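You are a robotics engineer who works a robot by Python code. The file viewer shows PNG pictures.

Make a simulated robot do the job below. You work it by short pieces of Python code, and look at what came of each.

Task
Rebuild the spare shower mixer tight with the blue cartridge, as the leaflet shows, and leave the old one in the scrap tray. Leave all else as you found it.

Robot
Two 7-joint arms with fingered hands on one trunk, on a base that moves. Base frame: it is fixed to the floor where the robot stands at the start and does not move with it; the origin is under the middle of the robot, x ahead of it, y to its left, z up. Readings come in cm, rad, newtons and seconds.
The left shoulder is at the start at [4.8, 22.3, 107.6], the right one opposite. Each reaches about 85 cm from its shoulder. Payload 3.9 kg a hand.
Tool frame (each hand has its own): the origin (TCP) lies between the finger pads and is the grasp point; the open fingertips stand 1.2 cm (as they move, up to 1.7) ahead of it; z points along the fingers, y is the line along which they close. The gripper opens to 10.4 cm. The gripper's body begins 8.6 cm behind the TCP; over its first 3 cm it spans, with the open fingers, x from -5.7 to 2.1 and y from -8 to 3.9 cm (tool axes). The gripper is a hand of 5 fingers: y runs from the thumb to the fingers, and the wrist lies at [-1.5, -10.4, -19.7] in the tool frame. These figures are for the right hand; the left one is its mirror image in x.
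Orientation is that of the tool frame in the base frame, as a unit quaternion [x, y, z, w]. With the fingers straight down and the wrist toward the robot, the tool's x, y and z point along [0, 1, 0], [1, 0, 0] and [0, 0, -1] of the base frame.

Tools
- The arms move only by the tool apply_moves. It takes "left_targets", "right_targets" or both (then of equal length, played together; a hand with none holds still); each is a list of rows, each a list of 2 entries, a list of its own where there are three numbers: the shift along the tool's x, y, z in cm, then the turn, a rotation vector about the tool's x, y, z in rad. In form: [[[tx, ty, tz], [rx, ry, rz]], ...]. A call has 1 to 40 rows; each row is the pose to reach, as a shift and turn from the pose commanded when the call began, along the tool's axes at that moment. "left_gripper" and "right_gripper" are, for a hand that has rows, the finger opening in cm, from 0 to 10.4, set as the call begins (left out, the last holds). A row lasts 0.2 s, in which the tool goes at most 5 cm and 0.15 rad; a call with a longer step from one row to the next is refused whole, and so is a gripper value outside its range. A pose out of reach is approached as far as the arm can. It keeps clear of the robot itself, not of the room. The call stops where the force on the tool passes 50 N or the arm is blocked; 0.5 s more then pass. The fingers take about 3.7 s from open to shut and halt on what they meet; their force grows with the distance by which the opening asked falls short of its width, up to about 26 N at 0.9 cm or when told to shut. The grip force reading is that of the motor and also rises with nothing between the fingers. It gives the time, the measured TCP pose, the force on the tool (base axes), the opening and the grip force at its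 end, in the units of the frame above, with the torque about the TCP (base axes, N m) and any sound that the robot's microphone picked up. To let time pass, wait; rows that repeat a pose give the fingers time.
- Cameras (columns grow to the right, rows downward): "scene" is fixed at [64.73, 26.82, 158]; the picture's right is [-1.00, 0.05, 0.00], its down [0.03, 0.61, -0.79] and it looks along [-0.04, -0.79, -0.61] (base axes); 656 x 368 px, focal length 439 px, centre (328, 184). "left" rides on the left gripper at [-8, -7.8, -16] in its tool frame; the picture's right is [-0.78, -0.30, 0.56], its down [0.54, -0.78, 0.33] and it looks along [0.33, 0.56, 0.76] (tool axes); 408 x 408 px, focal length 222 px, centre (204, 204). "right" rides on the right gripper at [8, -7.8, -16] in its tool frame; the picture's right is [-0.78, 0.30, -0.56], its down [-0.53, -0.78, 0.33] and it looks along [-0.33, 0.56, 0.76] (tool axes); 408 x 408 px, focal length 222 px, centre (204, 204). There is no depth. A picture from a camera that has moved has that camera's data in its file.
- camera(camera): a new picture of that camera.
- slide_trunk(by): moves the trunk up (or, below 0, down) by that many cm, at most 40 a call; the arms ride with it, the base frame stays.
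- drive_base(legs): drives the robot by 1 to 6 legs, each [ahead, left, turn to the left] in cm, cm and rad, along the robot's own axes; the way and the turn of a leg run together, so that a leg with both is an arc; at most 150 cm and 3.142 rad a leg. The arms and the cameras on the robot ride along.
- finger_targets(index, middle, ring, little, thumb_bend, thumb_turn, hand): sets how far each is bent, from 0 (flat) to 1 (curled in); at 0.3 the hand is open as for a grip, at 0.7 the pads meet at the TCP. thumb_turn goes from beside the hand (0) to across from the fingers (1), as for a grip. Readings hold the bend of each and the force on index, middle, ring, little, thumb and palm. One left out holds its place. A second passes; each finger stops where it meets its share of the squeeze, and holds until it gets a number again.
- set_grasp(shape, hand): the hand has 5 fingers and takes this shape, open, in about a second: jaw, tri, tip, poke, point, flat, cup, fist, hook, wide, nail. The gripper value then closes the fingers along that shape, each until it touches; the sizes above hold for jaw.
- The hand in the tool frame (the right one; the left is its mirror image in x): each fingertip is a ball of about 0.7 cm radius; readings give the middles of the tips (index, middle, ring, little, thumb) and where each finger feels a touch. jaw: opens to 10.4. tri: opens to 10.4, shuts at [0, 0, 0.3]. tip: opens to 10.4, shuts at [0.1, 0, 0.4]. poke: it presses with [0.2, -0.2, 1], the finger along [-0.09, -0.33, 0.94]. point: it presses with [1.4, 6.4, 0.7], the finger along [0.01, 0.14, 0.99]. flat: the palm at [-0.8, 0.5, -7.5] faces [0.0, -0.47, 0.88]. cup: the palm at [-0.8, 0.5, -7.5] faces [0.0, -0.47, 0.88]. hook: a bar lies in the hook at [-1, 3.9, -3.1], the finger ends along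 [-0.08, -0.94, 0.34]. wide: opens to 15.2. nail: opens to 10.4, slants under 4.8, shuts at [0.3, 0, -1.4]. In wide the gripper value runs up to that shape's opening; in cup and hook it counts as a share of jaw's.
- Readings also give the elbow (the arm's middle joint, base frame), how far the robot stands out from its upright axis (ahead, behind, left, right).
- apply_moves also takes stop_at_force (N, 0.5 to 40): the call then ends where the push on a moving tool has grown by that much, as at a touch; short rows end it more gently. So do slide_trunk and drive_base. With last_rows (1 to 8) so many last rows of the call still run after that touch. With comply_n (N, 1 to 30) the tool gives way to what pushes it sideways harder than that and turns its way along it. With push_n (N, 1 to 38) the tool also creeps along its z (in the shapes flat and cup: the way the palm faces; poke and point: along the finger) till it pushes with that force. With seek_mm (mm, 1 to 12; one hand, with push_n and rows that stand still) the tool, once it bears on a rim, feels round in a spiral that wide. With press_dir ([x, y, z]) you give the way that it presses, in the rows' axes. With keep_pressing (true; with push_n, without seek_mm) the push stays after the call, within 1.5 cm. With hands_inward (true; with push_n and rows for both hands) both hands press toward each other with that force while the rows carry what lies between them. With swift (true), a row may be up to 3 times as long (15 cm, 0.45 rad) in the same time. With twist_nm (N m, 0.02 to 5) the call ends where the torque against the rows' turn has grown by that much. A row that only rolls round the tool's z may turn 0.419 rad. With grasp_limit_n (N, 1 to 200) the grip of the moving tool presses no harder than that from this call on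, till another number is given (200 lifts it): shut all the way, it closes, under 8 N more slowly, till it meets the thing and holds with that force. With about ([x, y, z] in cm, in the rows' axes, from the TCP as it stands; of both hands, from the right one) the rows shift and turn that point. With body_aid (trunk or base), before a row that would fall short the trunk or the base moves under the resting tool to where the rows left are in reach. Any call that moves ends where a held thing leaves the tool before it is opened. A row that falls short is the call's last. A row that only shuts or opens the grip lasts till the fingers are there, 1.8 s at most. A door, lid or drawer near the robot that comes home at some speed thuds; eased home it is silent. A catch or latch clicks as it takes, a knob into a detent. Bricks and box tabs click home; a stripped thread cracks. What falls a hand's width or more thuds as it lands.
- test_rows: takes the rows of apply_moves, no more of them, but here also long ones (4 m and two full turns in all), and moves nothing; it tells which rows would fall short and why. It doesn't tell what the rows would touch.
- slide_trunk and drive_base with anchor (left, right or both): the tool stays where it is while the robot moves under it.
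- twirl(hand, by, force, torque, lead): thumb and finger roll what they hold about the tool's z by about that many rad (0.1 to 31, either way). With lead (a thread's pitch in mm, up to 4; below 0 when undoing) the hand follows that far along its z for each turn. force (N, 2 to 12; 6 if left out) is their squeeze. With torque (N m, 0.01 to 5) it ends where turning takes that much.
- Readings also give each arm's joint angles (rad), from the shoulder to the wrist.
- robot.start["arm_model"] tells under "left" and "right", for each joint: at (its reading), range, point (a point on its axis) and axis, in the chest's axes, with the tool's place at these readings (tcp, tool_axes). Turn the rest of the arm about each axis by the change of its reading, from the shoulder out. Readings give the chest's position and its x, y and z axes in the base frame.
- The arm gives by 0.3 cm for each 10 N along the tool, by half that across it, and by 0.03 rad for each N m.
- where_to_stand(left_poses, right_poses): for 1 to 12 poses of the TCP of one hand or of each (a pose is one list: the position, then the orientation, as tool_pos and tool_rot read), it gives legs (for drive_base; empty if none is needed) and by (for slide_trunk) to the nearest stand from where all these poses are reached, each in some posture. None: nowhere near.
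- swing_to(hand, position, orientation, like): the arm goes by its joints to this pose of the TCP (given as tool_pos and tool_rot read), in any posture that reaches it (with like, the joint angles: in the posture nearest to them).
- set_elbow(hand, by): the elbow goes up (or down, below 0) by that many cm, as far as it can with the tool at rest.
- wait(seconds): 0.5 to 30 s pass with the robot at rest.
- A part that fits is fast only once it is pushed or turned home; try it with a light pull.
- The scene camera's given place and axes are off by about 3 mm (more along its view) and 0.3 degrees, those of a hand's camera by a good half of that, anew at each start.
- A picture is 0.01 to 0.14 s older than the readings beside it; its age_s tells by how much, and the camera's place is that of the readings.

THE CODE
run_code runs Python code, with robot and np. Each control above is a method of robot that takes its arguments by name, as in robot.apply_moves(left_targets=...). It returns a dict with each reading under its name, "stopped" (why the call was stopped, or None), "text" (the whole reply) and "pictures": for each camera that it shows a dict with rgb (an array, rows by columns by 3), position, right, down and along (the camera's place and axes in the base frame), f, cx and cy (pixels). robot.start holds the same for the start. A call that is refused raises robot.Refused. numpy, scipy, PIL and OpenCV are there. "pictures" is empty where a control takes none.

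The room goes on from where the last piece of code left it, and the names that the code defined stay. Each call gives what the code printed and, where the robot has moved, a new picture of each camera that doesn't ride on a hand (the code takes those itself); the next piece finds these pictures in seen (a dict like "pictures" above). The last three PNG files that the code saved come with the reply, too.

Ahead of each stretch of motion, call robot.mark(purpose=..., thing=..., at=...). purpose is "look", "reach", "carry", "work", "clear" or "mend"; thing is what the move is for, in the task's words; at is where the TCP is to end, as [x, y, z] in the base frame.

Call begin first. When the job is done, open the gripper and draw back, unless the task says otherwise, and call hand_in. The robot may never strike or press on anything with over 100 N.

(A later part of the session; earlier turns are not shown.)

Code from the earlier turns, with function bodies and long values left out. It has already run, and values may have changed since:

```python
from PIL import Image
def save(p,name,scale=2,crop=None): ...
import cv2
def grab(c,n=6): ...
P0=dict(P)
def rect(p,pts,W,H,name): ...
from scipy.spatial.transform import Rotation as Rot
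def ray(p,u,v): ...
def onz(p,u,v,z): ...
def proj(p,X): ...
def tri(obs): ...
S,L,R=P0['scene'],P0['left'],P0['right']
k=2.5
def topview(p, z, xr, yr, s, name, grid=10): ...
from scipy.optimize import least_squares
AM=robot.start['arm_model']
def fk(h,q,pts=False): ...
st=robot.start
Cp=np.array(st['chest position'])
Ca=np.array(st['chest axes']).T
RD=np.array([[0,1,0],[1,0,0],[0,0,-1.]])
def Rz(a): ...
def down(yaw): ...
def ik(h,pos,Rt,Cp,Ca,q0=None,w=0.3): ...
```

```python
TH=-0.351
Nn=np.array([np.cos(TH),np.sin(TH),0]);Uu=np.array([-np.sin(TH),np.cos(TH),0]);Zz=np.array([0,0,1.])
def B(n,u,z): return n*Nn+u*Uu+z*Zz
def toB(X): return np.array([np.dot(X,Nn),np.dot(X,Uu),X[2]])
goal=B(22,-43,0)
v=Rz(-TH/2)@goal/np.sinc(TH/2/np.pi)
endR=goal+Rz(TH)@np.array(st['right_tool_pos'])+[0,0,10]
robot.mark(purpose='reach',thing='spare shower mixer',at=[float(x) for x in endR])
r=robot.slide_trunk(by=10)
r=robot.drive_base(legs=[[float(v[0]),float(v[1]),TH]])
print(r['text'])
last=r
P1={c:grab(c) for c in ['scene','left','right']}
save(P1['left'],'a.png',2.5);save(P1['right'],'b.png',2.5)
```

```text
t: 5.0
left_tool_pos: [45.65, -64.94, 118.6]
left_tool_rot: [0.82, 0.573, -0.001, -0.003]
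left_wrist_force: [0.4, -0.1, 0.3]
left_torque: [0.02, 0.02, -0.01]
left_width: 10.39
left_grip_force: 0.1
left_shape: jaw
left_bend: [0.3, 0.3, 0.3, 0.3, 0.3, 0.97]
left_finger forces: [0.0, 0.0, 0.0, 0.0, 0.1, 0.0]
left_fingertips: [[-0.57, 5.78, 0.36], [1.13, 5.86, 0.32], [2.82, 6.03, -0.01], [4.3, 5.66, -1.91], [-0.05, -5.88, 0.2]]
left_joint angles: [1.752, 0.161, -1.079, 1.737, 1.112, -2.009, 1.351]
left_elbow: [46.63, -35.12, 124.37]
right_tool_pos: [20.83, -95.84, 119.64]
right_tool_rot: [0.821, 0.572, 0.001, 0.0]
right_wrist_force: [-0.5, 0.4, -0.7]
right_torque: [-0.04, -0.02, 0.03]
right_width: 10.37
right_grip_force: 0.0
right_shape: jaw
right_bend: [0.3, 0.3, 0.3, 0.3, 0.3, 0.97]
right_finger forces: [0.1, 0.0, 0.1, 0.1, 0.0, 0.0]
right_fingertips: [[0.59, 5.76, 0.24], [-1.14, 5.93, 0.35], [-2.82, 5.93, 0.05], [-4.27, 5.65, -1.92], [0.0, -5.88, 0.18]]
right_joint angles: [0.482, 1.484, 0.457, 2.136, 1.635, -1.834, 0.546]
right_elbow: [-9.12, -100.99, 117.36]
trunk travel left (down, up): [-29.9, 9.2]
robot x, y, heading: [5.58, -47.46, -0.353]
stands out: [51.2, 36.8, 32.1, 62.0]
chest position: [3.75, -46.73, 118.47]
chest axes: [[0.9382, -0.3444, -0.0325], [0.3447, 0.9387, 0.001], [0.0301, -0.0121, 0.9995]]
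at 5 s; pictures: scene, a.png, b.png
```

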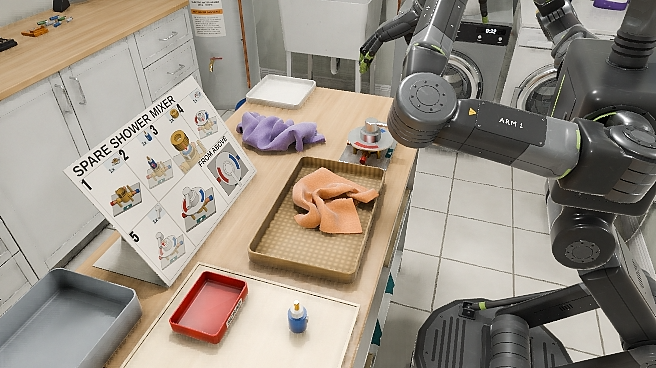

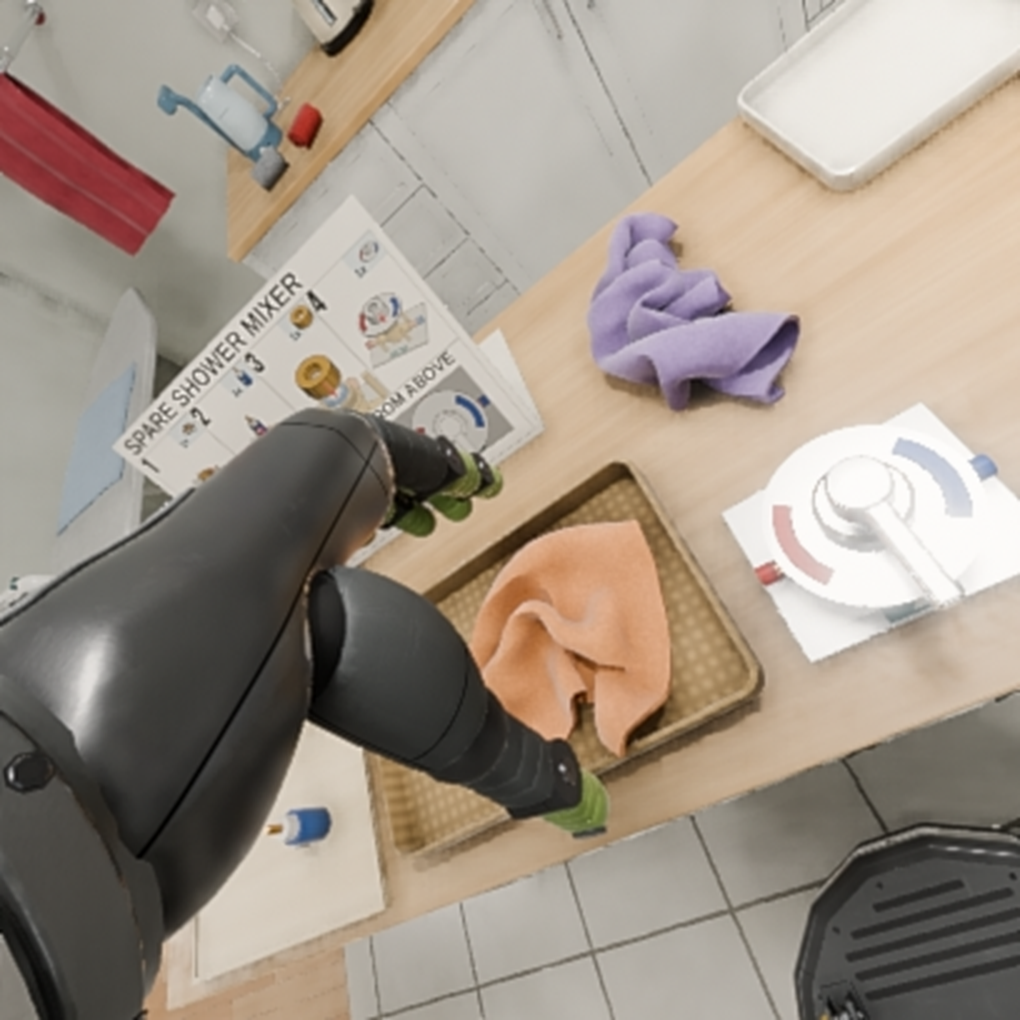

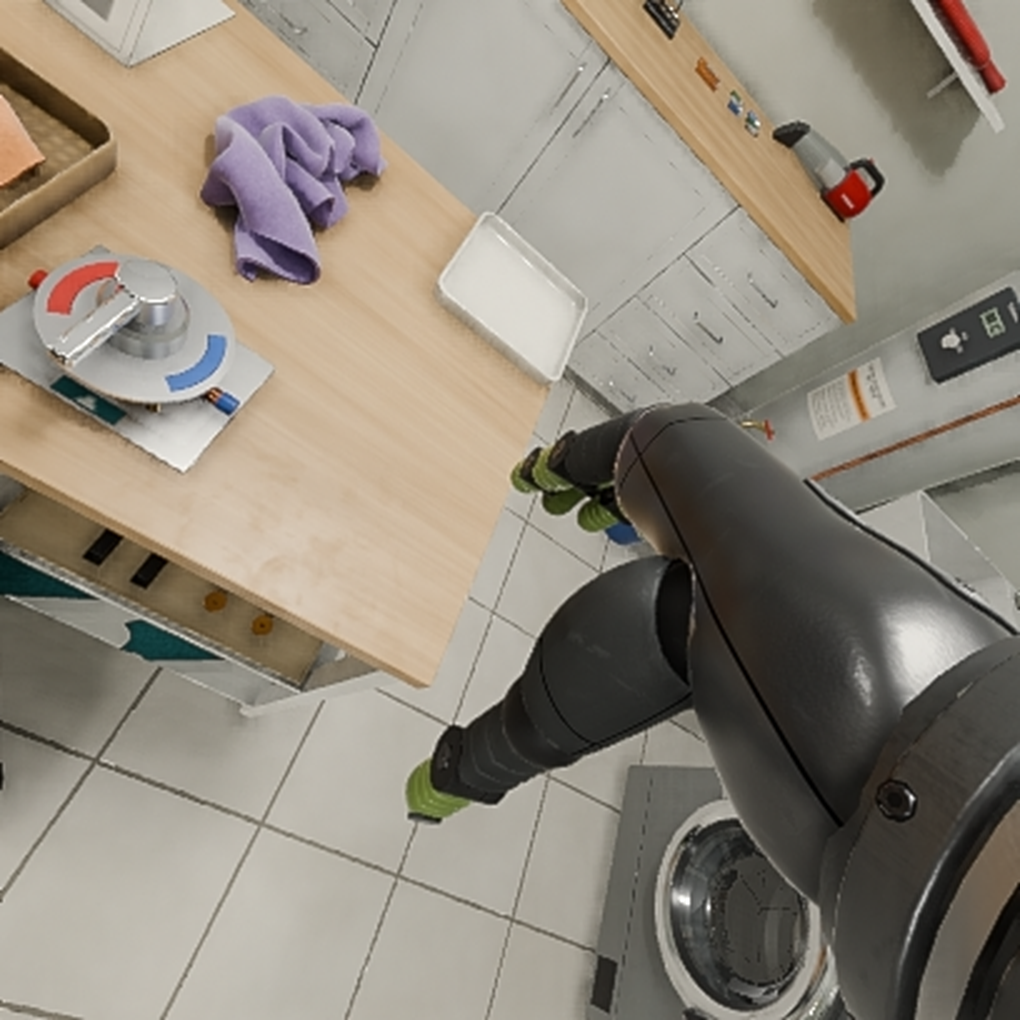

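```python
S1,L1,R1=P1['scene'],P1['left'],P1['right']
def zoom(p,box,s,name=None,curves=(),ticks=10):
    x0,y0,x1,y1=box
    im=Image.fromarray(p['rgb']).crop(box).resize((int((x1-x0)*s),int((y1-y0)*s)),Image.BICUBIC)
    o=np.array(im)
    for c in curves:
        col=(0,255,0)
        if isinstance(c,tuple): c,col=c
        uv=(proj(p,np.atleast_2d(c))-[x0,y0])*s
        for a in uv: cv2.circle(o,(int(a[0]),int(a[1])),1 if len(uv)>1 else 3,col,-1)
    if ticks:
        for x in range(int(np.ceil(x0/ticks)*ticks),x1,ticks):
            cv2.line(o,(int((x-x0)*s),0),(int((x-x0)*s),8),(0,0,255),1);cv2.putText(o,str(x),(int((x-x0)*s)+2,18),0,0.4,(0,0,255),1)
        for y in range(int(np.ceil(y0/ticks)*ticks),y1,ticks):
            cv2.line(o,(0,int((y-y0)*s)),(8,int((y-y0)*s)),(0,0,255),1);cv2.putText(o,str(y),(10,int((y-y0)*s)+4),0,0.4,(0,0,255),1)
    if name: Image.fromarray(o).save(name)
    return o
def circ(c,r,n=60,Rm=np.eye(3)):
    a=np.linspace(0,2*np.pi,n,endpoint=False)
    return np.array(c)+(np.stack([np.cos(a),np.sin(a),0*a],1)*r)@Rm.T
zoom(L1,(280,150,408,275),8,'a.png');zoom(R1,(0,85,120,195),9,'b.png')
for nm,ob in [('hub top',[(S,325+560/12,105+190/12),(L1,858/k,482/k),(R1,148/k,280/k)]),
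 ('plate far right',[(L1,921/k,403/k),(R1,274/k,369/k)]),
 ('plate far left',[(L1,723/k,514/k),(R1,104/k,247/k)]),
 ('plate near right',[(S,325+886/12,105+415/12),(R1,183/k,470/k)]),
 ('bench corner',[(S,1073/k,259/k),(R1,431/k,683/k)]),
 ('lever end',[(S,325+912/12,105+258/12),(L1,948/k,598/k),(R1,58/k,358/k)])]:
    X,e=tri(ob);print(nm,X,toB(X),e)
```

```text
hub top [ 47.16 -80.47  96.56] [ 71.95 -59.35  96.56] [array([0.4, 0.3]), array([-0.1, -1.9]), array([-1.1,  0. ])]
plate far right [ 50.53 -90.82  86.34] [ 78.67 -67.91  86.34] [array([-0.1, -0.9]), array([-0.7,  0.3])]
plate far left [ 56.94 -75.26  86.1 ] [ 79.35 -51.1   86.1 ] [array([-0.1, -1.5]), array([-1.7,  0.5])]
plate near right [ 37.72 -85.86  86.88] [ 64.94 -67.66  86.88] [array([-0.1, -0.1]), array([-0.2,  0.2])]
bench corner [  22.66 -110.     86.15] [ 59.1  -95.5   86.15] [array([-0.1, -0.1]), array([-0.1,  0.2])]
lever end [ 39.39 -77.45  96.15] [ 63.62 -59.19  96.15] [array([0.4, 0.7]), array([ 1.9, -1.4]), array([-1. , -1.5])]
at 5 s; pictures: a.png, b.png
```

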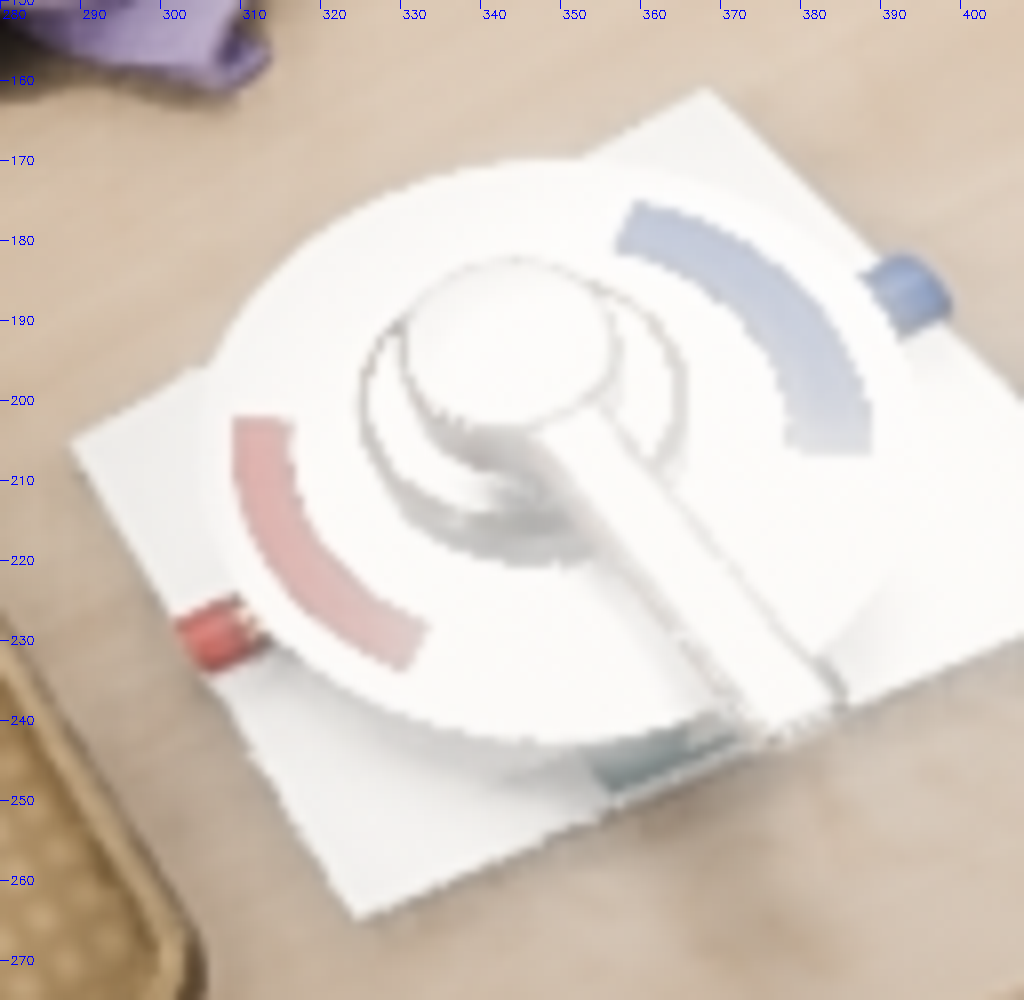

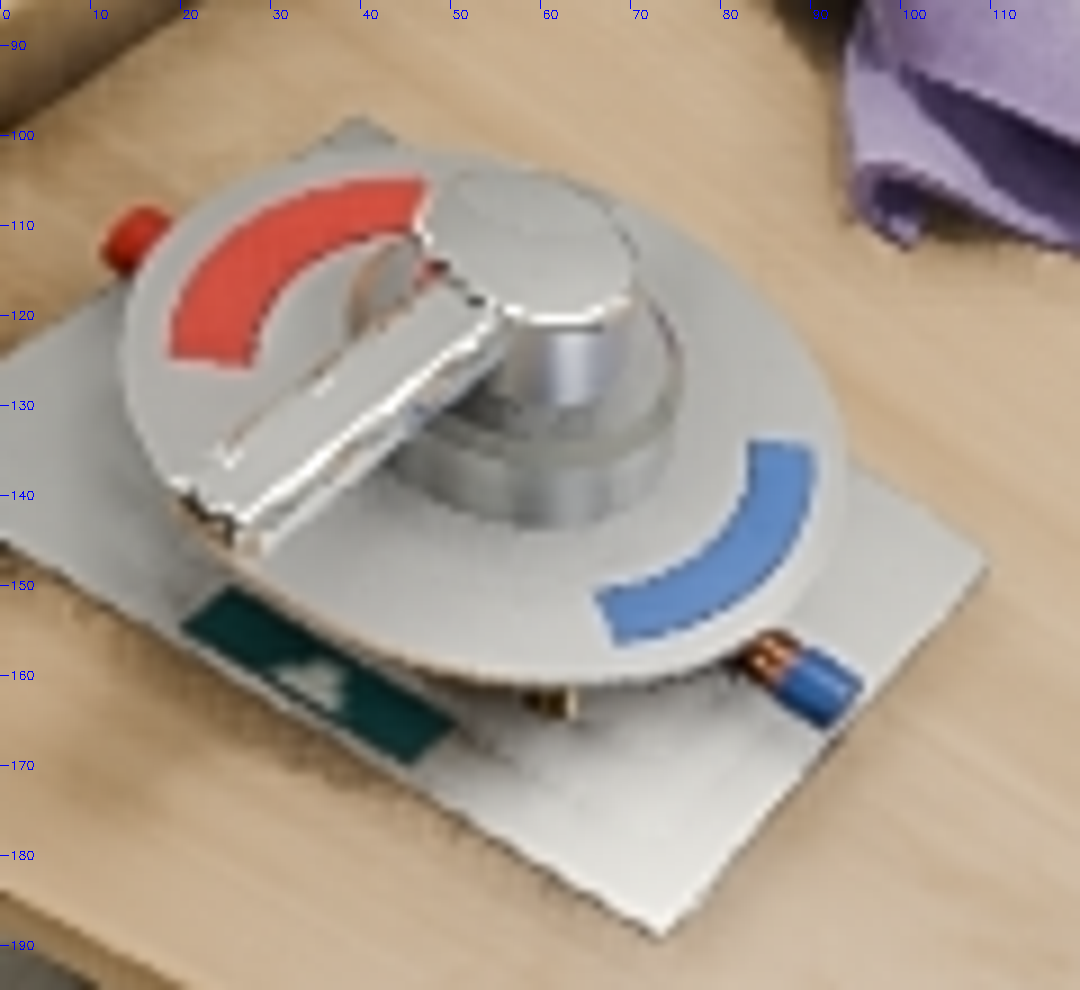

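```python
def patches(items,name,hw=12,s=12,cols=5):
    tiles=[]
    for lab,p,u,v in items:
        x0=int(round(u))-hw;y0=int(round(v))-hw
        o=zoom(p,(x0,y0,x0+2*hw,y0+2*hw),s,ticks=5)
        cv2.drawMarker(o,(int((u-x0)*s),int((v-y0)*s)),(0,255,0),cv2.MARKER_CROSS,10,1)
        cv2.putText(o,lab,(40,o.shape[0]-6),0,0.5,(255,0,0),1)
        tiles.append(o)
    while len(tiles)%cols: tiles.append(np.zeros_like(tiles[0]))
    Image.fromarray(np.vstack([np.hstack(tiles[i:i+cols]) for i in range(0,len(tiles),cols)])).save(name)
V={'S':(S,'scene'),'L0':(L,'left'),'R0':(R,'right'),'L1':(L1,'left'),'R1':(R1,'right')}
l1=lambda x,y:(280+x/8,150+y/8)
r1=lambda x,y:(x/9,85+y/9)
s0=lambda x,y:(325+x/12,105+y/12)
OBS={
'stem':{'S':(260+36.5,280+22.2),'L0':(280+250/12,65+208/12),'R0':(105+438/12,40+202/12),'L1':(268/k,830/k)},
'bnr':{'S':(899/k,763/k),'L0':(939/k,338/k),'R0':(298/k,310/k),'L1':(386/k,908/k)},
'bfr':{'S':(497/k,657/k),'L0':(811/k,12/k),'R0':(533/k,215/k)},
'leafbl':{'S':(420/k,716/k),'L0':(724/k,55/k),'R0':(505/k,167/k)},
'leafbr':{'S':(642/k,430/k),'L1':(543/k,429/k),'R1':(129/k,65/k)},
'leaftr':{'S':(478/k,186/k),'L1':(353/k,195/k),'R0':(931/k,277/k)},
'leaftl':{'S':(158/k,428/k),'L1':(112/k,447/k)},
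'bench':{'S':(1073/k,259/k),'R1':(431/k,683/k)},
'pnr':{'S':s0(886,415),'R1':r1(662,938)},
}
items=[(n+' '+v,V[v][0],*uv) for n in OBS for v,uv in OBS[n].items()]
patches(items,'a.png',hw=10,s=12,cols=6)
OBS.update({
'red_of':{'L1':l1(233,417),'R1':r1(428,179),'S':s0(347,463)},
'red_in':{'L1':l1(428,627),'R1':r1(250,367)},
'red_on':{'L1':l1(406,673),'R1':r1(168,357),'S':s0(642,510)},
'blue_of':{'L1':l1(636,200),'R1':r1(812,445)},
'blue_if':{'L1':l1(614,250),'R1':r1(749,439)},
'blue_in':{'L1':l1(786,451),'R1':r1(594,594)},
'blue_on':{'L1':l1(873,454),'R1':r1(617,646)},
'pfl':{'L1':l1(70,443),'R1':r1(357,116)},
'pfr':{'L1':l1(706,87),'R1':r1(990,567)},
'hub':{'L1':l1(510,343),'R1':r1(528,246),'S':s0(560,188)},
})
```

```text
at 5 s; pictures: a.png
```

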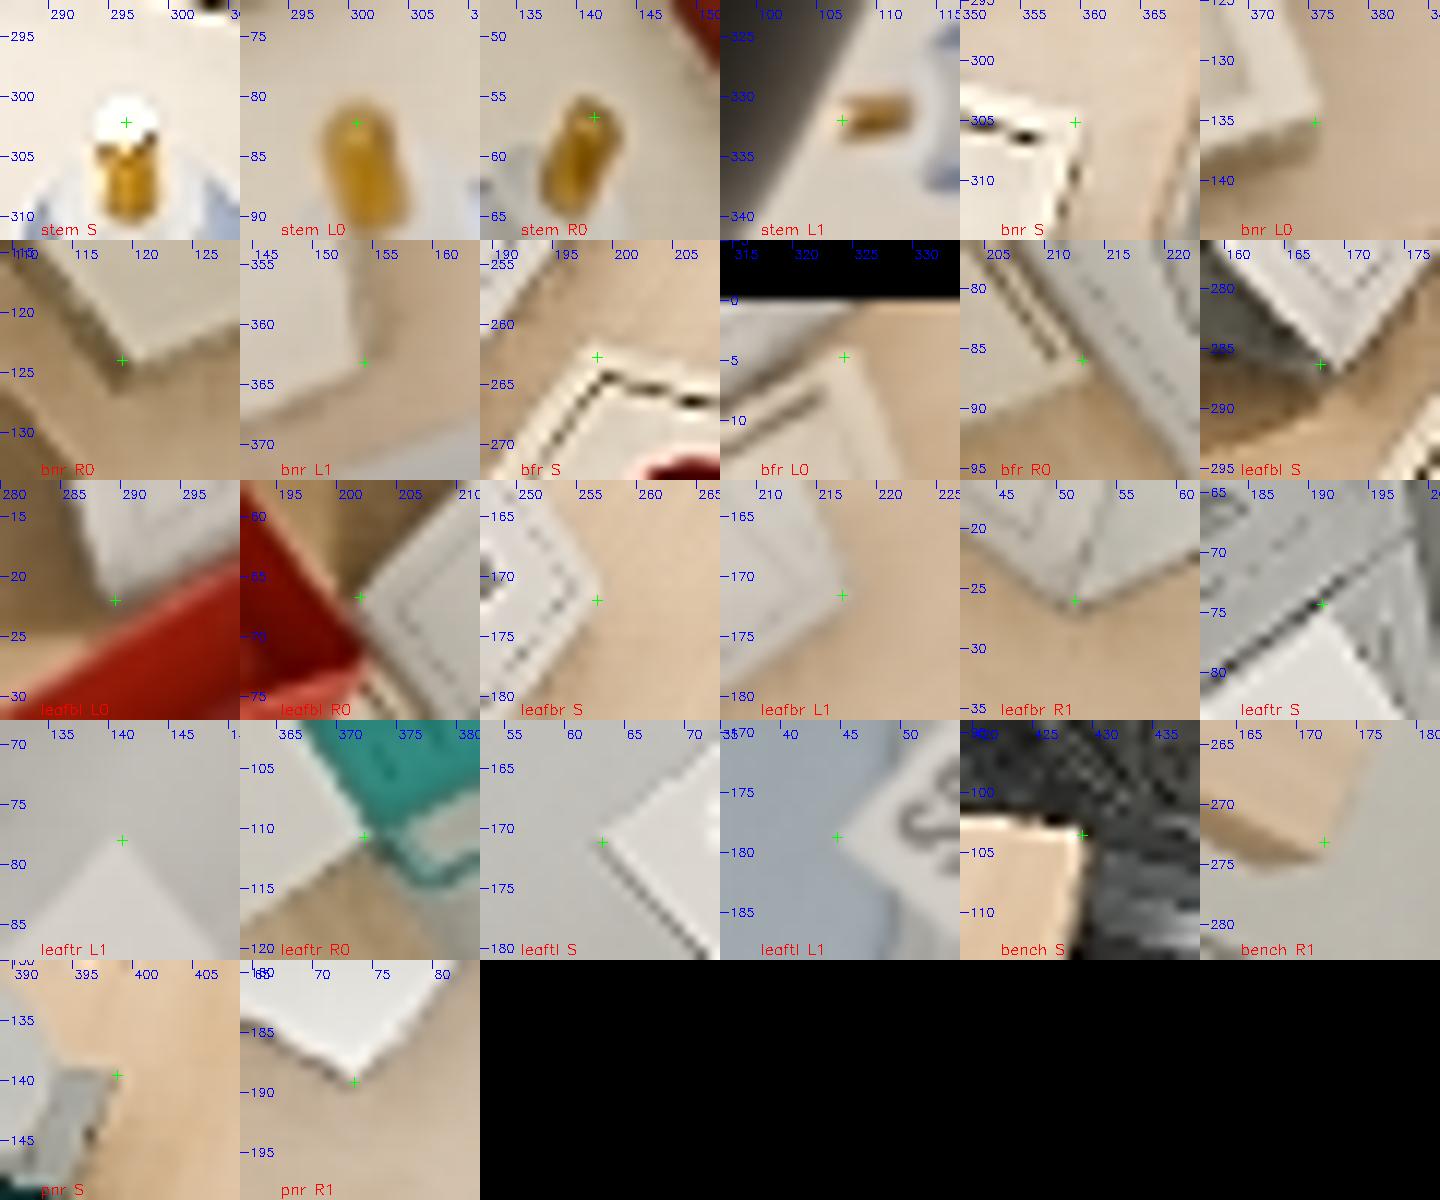

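```python
def nud(n,v,du,dv): OBS[n][v]=(OBS[n][v][0]+du,OBS[n][v][1]+dv)
nud('stem','L1',0.3,0);nud('bnr','S',0.5,-0.3);nud('bnr','L0',0.5,0);nud('bnr','R0',0.5,0.5);nud('bnr','L1',0.2,0.4)
nud('bfr','S',-0.3,-0.3);nud('bfr','L0',0.3,-0.5);del OBS['bfr']['R0'];nud('leafbl','S',1.2,0.7);nud('leafbl','L0',-0.5,0.2);nud('leafbl','R0',-0.4,0)
nud('leafbr','S',0.3,-0.4);nud('leafbr','L1',0.7,0.4);nud('leafbr','R1',0,0.8);nud('leaftr','S',0,0.4);nud('leaftr','R0',0.6,0.3);nud('leaftr','L1',0,-0.3)
nud('leaftl','S',-0.5,0);nud('bench','S',0.2,-0.5);nud('bench','R1',-0.2,1.3)
def adj(p,d):
    A=np.array([p['right'],p['down'],p['along']]).T
    A=Rot.from_matrix(A).as_matrix()
    q=dict(p);q['position']=np.array(p['position'])+A@d[:3]
    A2=A@Rot.from_rotvec(d[3:6]).as_matrix()
    q['right'],q['down'],q['along']=A2.T
    return q
CAL={c:np.zeros(6) for c in ['scene','left','right']}
def ba(verbose=True):
    global CAL,PT,VA
    names=list(OBS);vs=[v for v in V if V[v][1]!='scene'];cs=['scene','left','right']
    X0=np.array([tri([(V[v][0],*uv) for v,uv in OBS[n].items()])[0] for n in names])
    sg={'scene':np.r_[.3,.3,.5,[.005]*3],'left':np.r_[[.17]*3,[.003]*3],'right':np.r_[[.17]*3,[.003]*3]}
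    sv=np.r_[[.04]*3,[.0015]*3]
    def un(x):
        cal={c:x[6*i:6*i+6] for i,c in enumerate(cs)}
        dv={v:x[18+6*i:24+6*i] for i,v in enumerate(vs)}
        X=x[18+6*len(vs):].reshape(-1,3)
        va={v:adj(V[v][0],cal[V[v][1]]+dv.get(v,0)) for v in V}
        return cal,dv,X,va
    def f(x):
        cal,dv,X,va=un(x);res=[]
        for n,Xn in zip(names,X):
            for v,uv in OBS[n].items(): res.append((proj(va[v],Xn)-uv)/0.4)
        res+= [cal[c]/sg[c] for c in cs]+[dv[v]/sv for v in vs]
        return np.concatenate(res)
    s=least_squares(f,np.r_[np.zeros(18+6*len(vs)),X0.ravel()],loss='soft_l1',f_scale=2,x_scale='jac',max_nfev=30)
    CAL,dv,X,VA=un(s.x);PT=dict(zip(names,X))
    for c in cs: print(c,CAL[c][:3],np.degrees(CAL[c][3:]))
    for v in vs: print(v,dv[v][:3],np.degrees(dv[v][3:]))
    if verbose:
        for n in names: print(n,toB(PT[n]),{v:float(np.round(np.linalg.norm(proj(VA[v],PT[n])-uv),1)) for v,uv in OBS[n].items()})
ba()
```

```text
scene [ 0.33 -0.09 -0.25] [-0.11 -0.01 -0.03]
left [ 0.05 -0.12  0.09] [ 0.01  0.03 -0.17]
right [ 0.02  0.01 -0.01] [-0.03 -0.14 -0.08]
L0 [-0.01 -0.    0.01] [-0.05 -0.07 -0.03]
R0 [0.01 0.   0.01] [-0.04  0.05  0.01]
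L1 [ 0.02 -0.   -0.01] [ 0.05  0.08 -0.01]
R1 [-0.01 -0.   -0.01] [ 0.03 -0.09 -0.03]
stem [71.01  2.82 93.87] {'S': 0.1, 'L0': 0.1, 'R0': 0.3, 'L1': 0.3}
bnr [60.93 -5.02 87.04] {'S': 0.6, 'L0': 0.3, 'R0': 0.1, 'L1': 0.2}
bfr [96.76 -5.26 87.26] {'S': 0.4, 'L0': 0.3}
leafbl [99.28  2.09 86.67] {'S': 0.1, 'L0': 0.1, 'R0': 0.1}
leafbr [ 99.05 -39.9   86.57] {'S': 0.2, 'L1': 0.4, 'R1': 0.4}
leaftr [114.05 -40.12 112.7 ] {'S': 0.5, 'L1': 0.4, 'R0': 0.1}
leaftl [114.3    1.97 112.64] {'S': 0.2, 'L1': 0.4}
bench [ 58.7  -95.38  86.27] {'S': 0.1, 'R1': 0.1}
pnr [ 64.63 -67.71  86.76] {'S': 0.2, 'R1': 0.2}
red_of [ 75.55 -54.84  91.02] {'L1': 0.3, 'R1': 0.3, 'S': 0.2}
red_in [ 69.21 -55.54  90.92] {'L1': 0.4, 'R1': 0.3}
red_on [ 68.39 -54.61  91.19] {'L1': 0.3, 'R1': 0.4, 'S': 0.2}
blue_of [ 75.14 -64.05  91.38] {'L1': 0.2, 'R1': 0.2}
blue_if [ 74.35 -63.05  91.38] {'L1': 0.0, 'R1': 0.0}
blue_in [ 69.01 -62.93  90.97] {'L1': 0.0, 'R1': 0.0}
blue_on [ 68.16 -63.99  91.11] {'L1': 0.1, 'R1': 0.1}
pfl [ 78.79 -51.14  87.02] {'L1': 0.3, 'R1': 0.2}
pfr [ 78.61 -67.99  86.52] {'L1': 0.4, 'R1': 0.4}
hub [ 71.71 -59.39  96.67] {'L1': 0.3, 'R1': 0.3, 'S': 0.3}
at 5 s; pictures: none, as the robot has not moved
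```

```python
MN,MU=71.72,-59.42
def Mx(z,dn=0,du=0): return B(MN+dn,MU+du,z)
cv=[circ(Mx(96.7),1.7),(circ(Mx(94.1),1.7),(255,0,255)),(circ(Mx(93.7),2.85),(255,0,0)),(circ(Mx(91.1),2.85),(0,0,255)),circ(Mx(91.1),6.5,120)]
zoom(VA['L1'],(280,150,408,275),8,'a.png',cv);zoom(VA['R1'],(0,85,120,195),9,'b.png',cv);zoom(VA['S'],(335,110,410,170),14,'c.png',cv)
print(toB(np.array(last['left_tool_pos'])),toB(np.array(last['right_tool_pos'])),toB(np.array(last['chest position'])))
```

```text
[ 65.2  -45.28 118.6 ] [ 52.51 -82.83 119.64] [ 19.59 -42.59 118.47]
at 5 s; pictures: a.png, b.png, c.png
```

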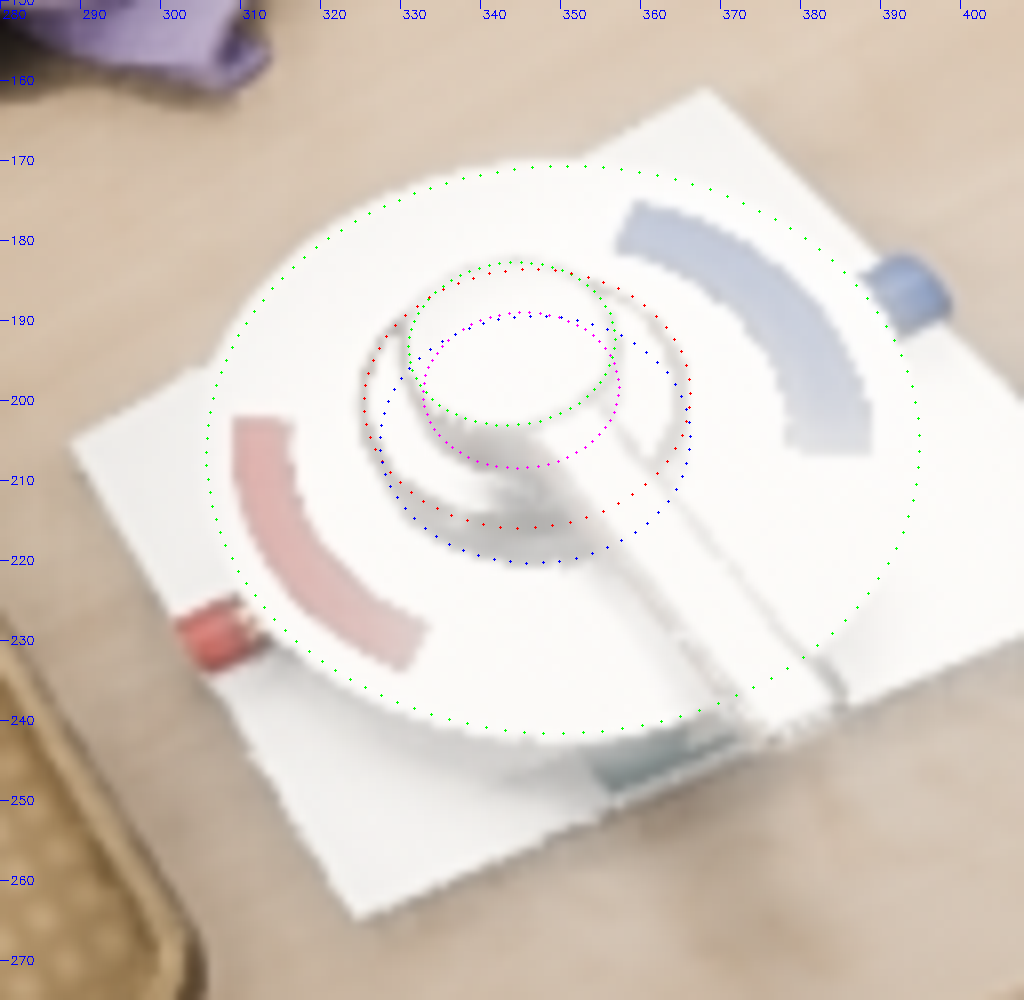

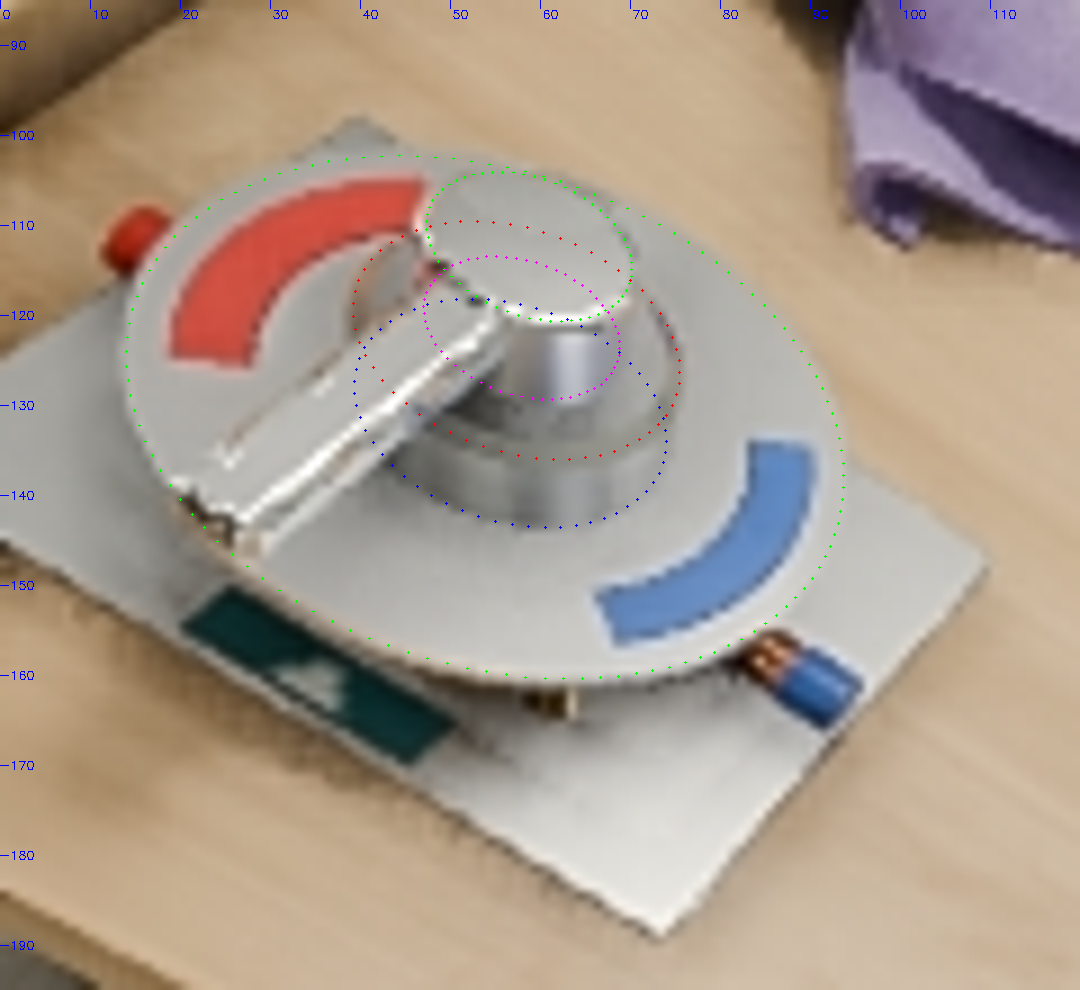

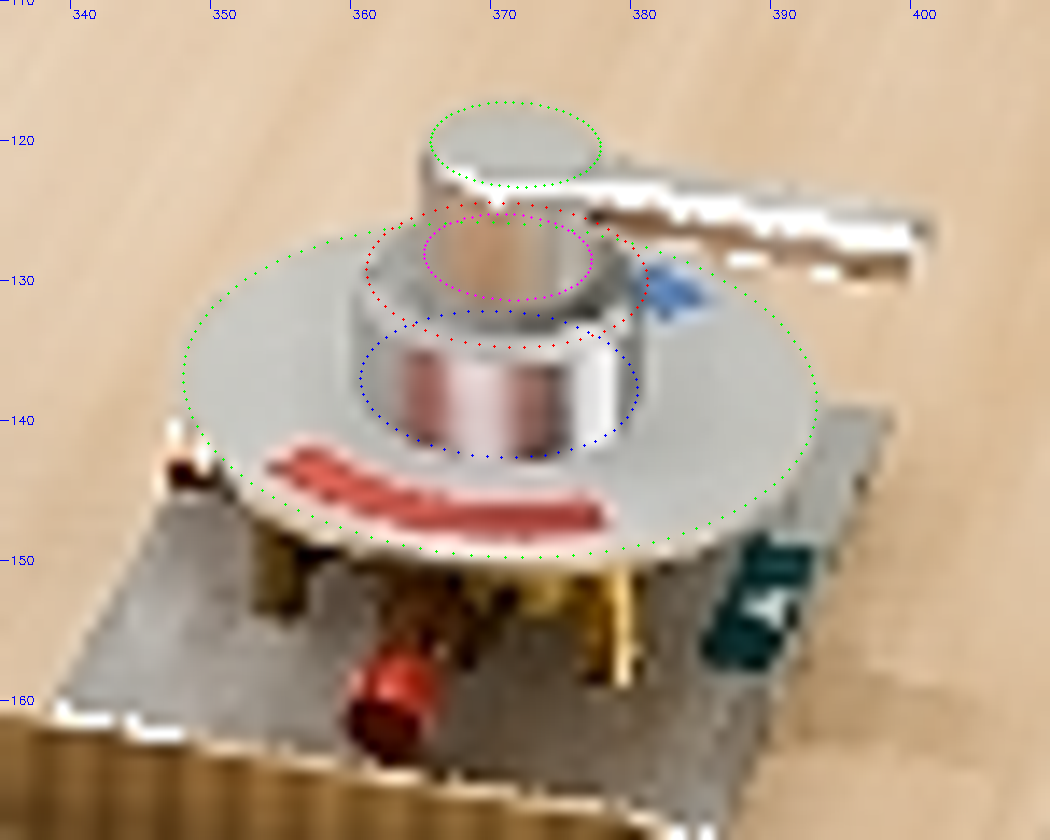

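```python
from scipy.spatial.transform import Slerp
def pose(h): return np.array(last[h+'_tool_pos'],float),Rot.from_quat(last[h+'_tool_rot']).as_matrix()
def DB(yaw): return down(TH+yaw)
def yawof(Rm):
    d=Rot.from_matrix(Rm@DB(0).T); y=np.arctan2(*(d.as_matrix()[[1,0],0])); 
    tilt=Rot.from_matrix(Rm@DB(y).T).as_rotvec()
    return y,toB(tilt)
def rel(h,poses):
    p0,R0=pose(h)
    return [[[float(x) for x in R0.T@(p-p0)],[float(x) for x in Rot.from_matrix(R0.T@Rm).as_rotvec()]] for p,Rm in poses]
def path(h,wps,R1=None,step=3.5,rstep=0.12,rad=4,n=None,rwin=(0,1)):
    p0,R0=pose(h)
    if R1 is None:R1=R0
    W=[p0]+[np.array(w,float) for w in wps];pts=[W[0]]
    for i in range(1,len(W)-1):
        a,b,c=W[i-1],W[i],W[i+1];la=np.linalg.norm(b-a);lc=np.linalg.norm(c-b)
        A=b+(a-b)/la*min(rad,la*.45);C=b+(c-b)/lc*min(rad,lc*.45)
        pts+=[(1-t)**2*A+2*t*(1-t)*b+t*t*C for t in np.linspace(0,1,12)]
    pts.append(W[-1]);pts=np.array(pts)
    s=np.r_[0,np.cumsum(np.linalg.norm(np.diff(pts,axis=0),axis=1))]+np.arange(len(pts))*1e-9
    ang=Rot.from_matrix(R0.T@R1).magnitude()
    if n is None: n=int(max(2,np.ceil(1.25*s[-1]/step),np.ceil(1.25*ang/rstep/(rwin[1]-rwin[0]))))
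    t=np.arange(1,n+1)/n;a=.2;vm=1/(1-a)
    e=np.where(t<a,vm*t*t/(2*a),np.where(t>1-a,1-vm*(1-t)**2/(2*a),vm*(t-a/2)))
    sl=Slerp([0,1],Rot.from_matrix([R0,R1]))
    return [(np.array([np.interp(x*s[-1],s,pts[:,j]) for j in range(3)]),sl(np.clip((x-rwin[0])/(rwin[1]-rwin[0]),0,1)).as_matrix()) for x in e]
def show(h,r=None,tips=True):
    r=r or last
    p,Rm=np.array(r[h+'_tool_pos']),Rot.from_quat(r[h+'_tool_rot']).as_matrix()
    y,tl=yawof(Rm)
    print(h,'t',r['t'],'stop',r['stopped'],'posB',toB(p),'yaw %.3f'%y,'tilt(deg)',np.degrees(tl[:2]),'F',toB(np.array(r[h+'_wrist_force'])),'T',toB(np.array(r[h+'_torque'])),'w',r[h+'_width'],'gf',r[h+'_grip_force'],'ff',r[h+'_finger forces'])
    if tips: print('   tips',r[h+'_fingertips'],'q',r[h+'_joint angles'],'elbow',toB(np.array(r[h+'_elbow'])))
    known=set(robot.start.keys())
    ex={k:v for k,v in r.items() if k not in known}
    if ex: print('   extra',ex)
    for ln in r['text'].split('\n'):
        if ln.split(':')[0] not in r: print('   >',ln)
def do(r,h=None,tips=True):
    global last
    last=r
    if h: show(h,tips=tips)
    return r
def mv(h,poses,grip=None,tips=True,**kw):
    a={h+'_targets':rel(h,poses)}
    if grip is not None:a[h+'_gripper']=grip
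    return do(robot.apply_moves(**a,**kw),h,tips)
def rows(h,rw,grip=None,tips=True,**kw):
    a={h+'_targets':rw}
    if grip is not None:a[h+'_gripper']=grip
    return do(robot.apply_moves(**a,**kw),h,tips)
def test(h,poses): 
    r=robot.test_rows(**{h+'_targets':rel(h,poses)});print('test:',r['text'][:500]);return r
def mark(pu,th,at): robot.mark(purpose=pu,thing=th,at=[float(round(x,1)) for x in at])
def cam(c,n=4):
    p=grab(c,n);q=adj(p,CAL[c]);q['raw']=p;return q
Z0=[[0,0,0],[0,0,0]]
YL=1.45
def over(c,yaw,z,h='right',off=0.2):
    # TCP so that the axis through c lies at tool x=-off (right) / +off (left)
    p=np.array([c[0],c[1],z])+DB(yaw)[:,0]*(off if h=='right' else -off);return p
tgt=over(Mx(0),YL,101)
ps=path('right',[tgt+B(-1,-2,7),tgt],DB(YL))
t=test('right',ps);print(len(ps),t.keys())
```

```text
test: every row is in reach
right fingertips at the last pose, as now bent (base frame): [[48.8, -75.1, 100.7], [50.4, -75.8, 100.6], [51.9, -76.5, 101.0], [53.1, -77.4, 102.9], [44.0, -85.8, 100.8]]
16 dict_keys(['stopped', 'text', 'every row is in reach', 'right fingertips at the last pose, as now bent (base frame)', 'pictures'])
at 5 s; pictures: scene
```

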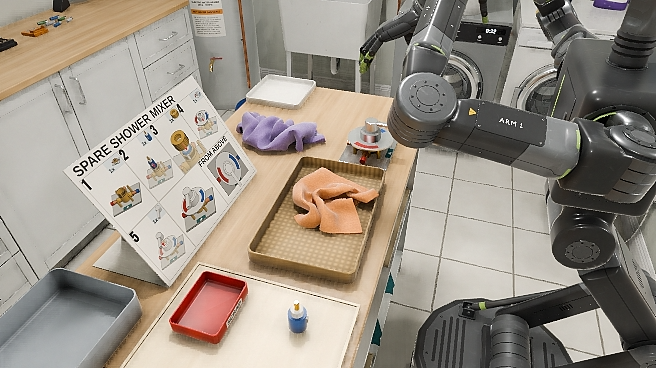

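```python
mark('reach','mixer lever',over(Mx(0),YL,96))
do(robot.set_grasp(shape='tri',hand='right'),'right')
ps=path('right',[tgt+B(-1,-2,7),tgt],DB(YL))
mv('right',ps,grip=5.5)
R2=cam('right');L2=cam('left')
def tipsW(h):
    p,Rm=pose(h);return p+np.array(last[h+'_fingertips'])@Rm.T
tp=[(t,(255,255,0)) for t in tipsW('right')]
zoom(R2,(100,110,300,310),5,'a.png',cv+tp);zoom(L2,(258,100,408,280),6,'b.png',cv+tp)
```

```text
right t 5.9 stop None posB [ 52.49 -83.21 119.44] yaw -0.003 tilt(deg) [ 0.19 -0.13] F [ 0.1  -0.28  0.1 ] T [ 0.01 -0.01 -0.06] w 10.21 gf 0.1 ff [0.1, 0.0, 0.0, 0.1, 0.0, 0.0]
   tips [[0.94, 5.76, 0.27], [-0.86, 5.92, 0.39], [-2.46, -0.65, -5.3], [-3.8, -0.83, -5.46], [0.0, -5.88, 0.18]] q [0.482, 1.478, 0.461, 2.135, 1.632, -1.84, 0.543] elbow [ 26.14 -97.41 117.27]
right t 10.2 stop None posB [ 71.5  -59.23 101.27] yaw 1.447 tilt(deg) [ 0.13 -0.1 ] F [0.28 0.1  0.9 ] T [-0.02 -0.02  0.01] w 5.45 gf 0.0 ff [0.0, 0.0, 0.0, 0.1, 0.0, 0.0]
   tips [[0.93, 3.51, 0.37], [-0.91, 3.54, 0.36], [-2.4, -0.67, -5.45], [-3.64, -0.77, -6.13], [-0.01, -3.54, 0.3]] q [-1.1, 2.396, 0.983, 1.536, 2.48, -0.913, -1.061] elbow [ 46.96 -85.97 128.19]
   extra {"right joints allow a turn about the tool's z of": [0.698, -0.349]}
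at 10 s; pictures: scene, a.png, b.png
```

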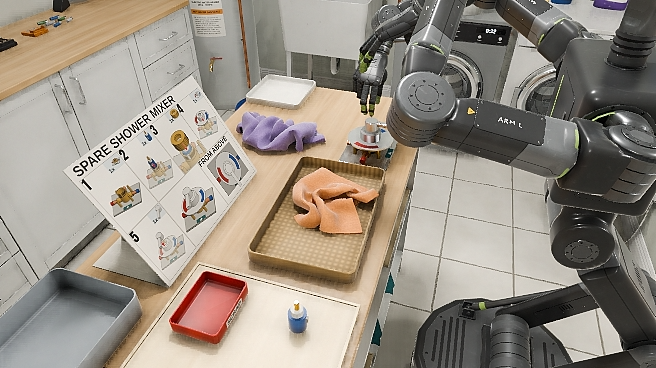

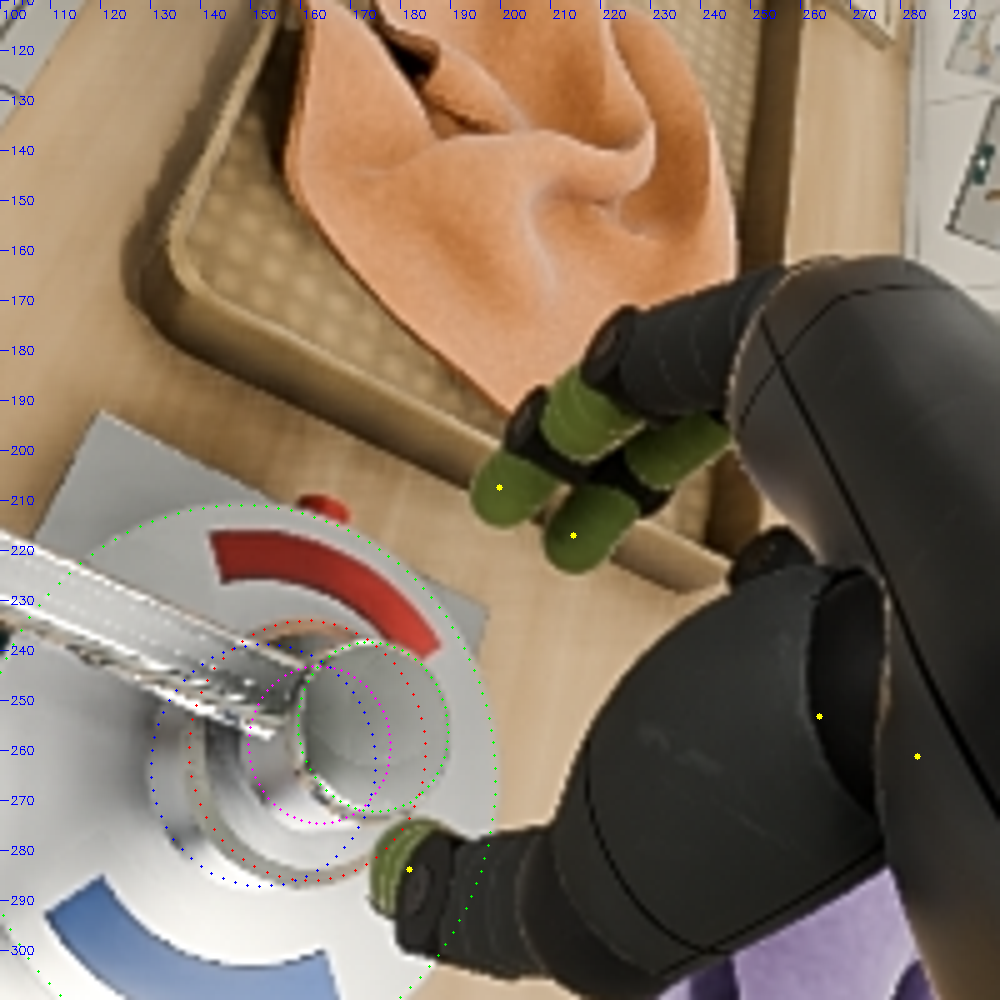

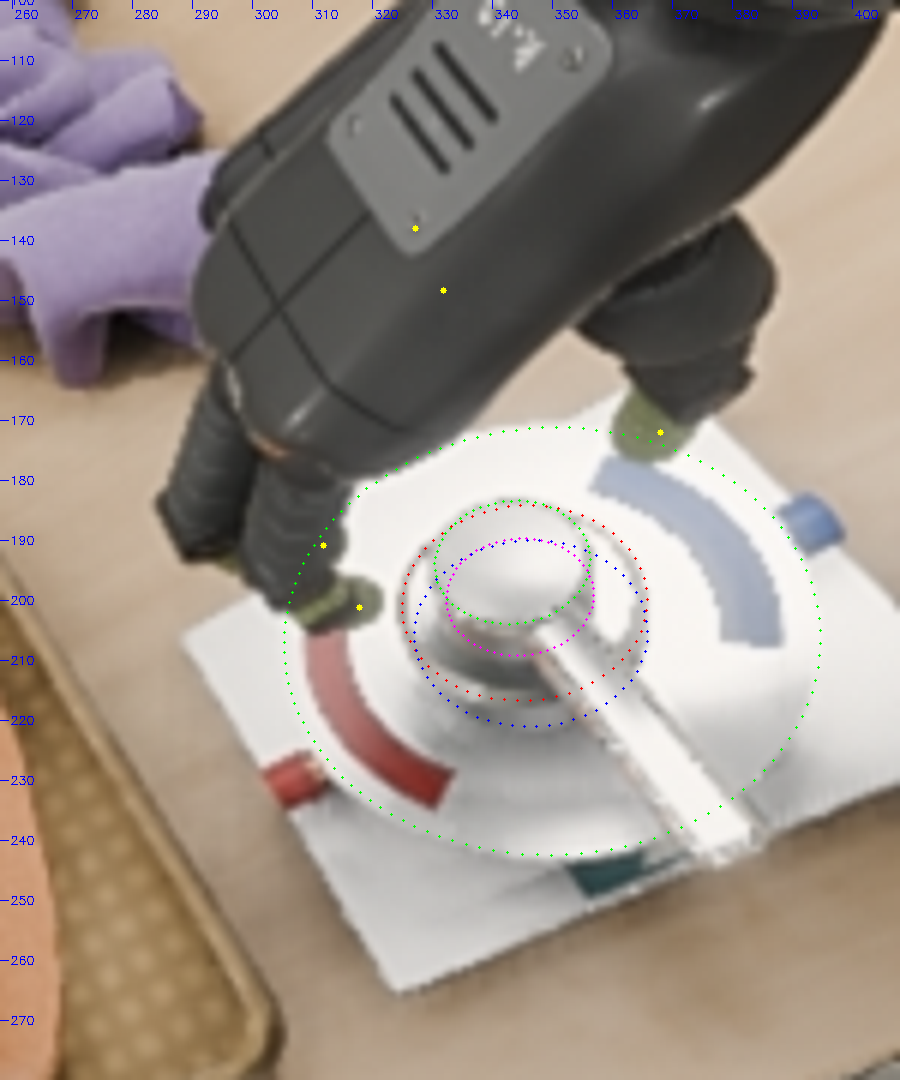

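```python
test('right',[(Mx(95.65),DB(YL)),(Mx(101),DB(YL)),(B(84,-81,100),DB(0.9)),(B(84,-81,88),DB(0.9))])
mv('right',path('right',[Mx(95.65)],DB(YL),step=2))
```

```text
test: right hand would fall short: row 3, 4 (row 3: joint 1, 5 at its end (1 is at the shoulder); short by 2.6 cm and 0.052 rad; another posture of the arm reaches the last pose; with body_aid the robot looks for a place from which the rows are in reach)
right fingertips at the last pose, as now bent (base frame): [[53.5, -102.4, 87.6], [54.6, -103.9, 87.6], [51.8, -107.5, 93.5], [52.4, -108.5, 94.2], [48.1, -106.8, 87.7]]
right t 11.4 stop None posB [ 71.72 -59.54  95.56] yaw 1.451 tilt(deg) [-0.33 -0.15] F [0.25 0.2  0.6 ] T [ 0.01 -0.01 -0.03] w 5.45 gf 0.1 ff [0.0, 0.1, 0.0, 0.0, 0.0, 0.0]
   tips [[0.93, 3.51, 0.37], [-0.91, 3.54, 0.36], [-2.4, -0.67, -5.45], [-3.64, -0.77, -6.13], [-0.01, -3.54, 0.3]] q [-1.155, 2.433, 0.876, 1.525, 2.545, -0.796, -1.176] elbow [ 48.49 -85.49 126.8 ]
   extra {"right joints allow a turn about the tool's z of": [0.524, -0.175]}
at 11 s; pictures: scene
```

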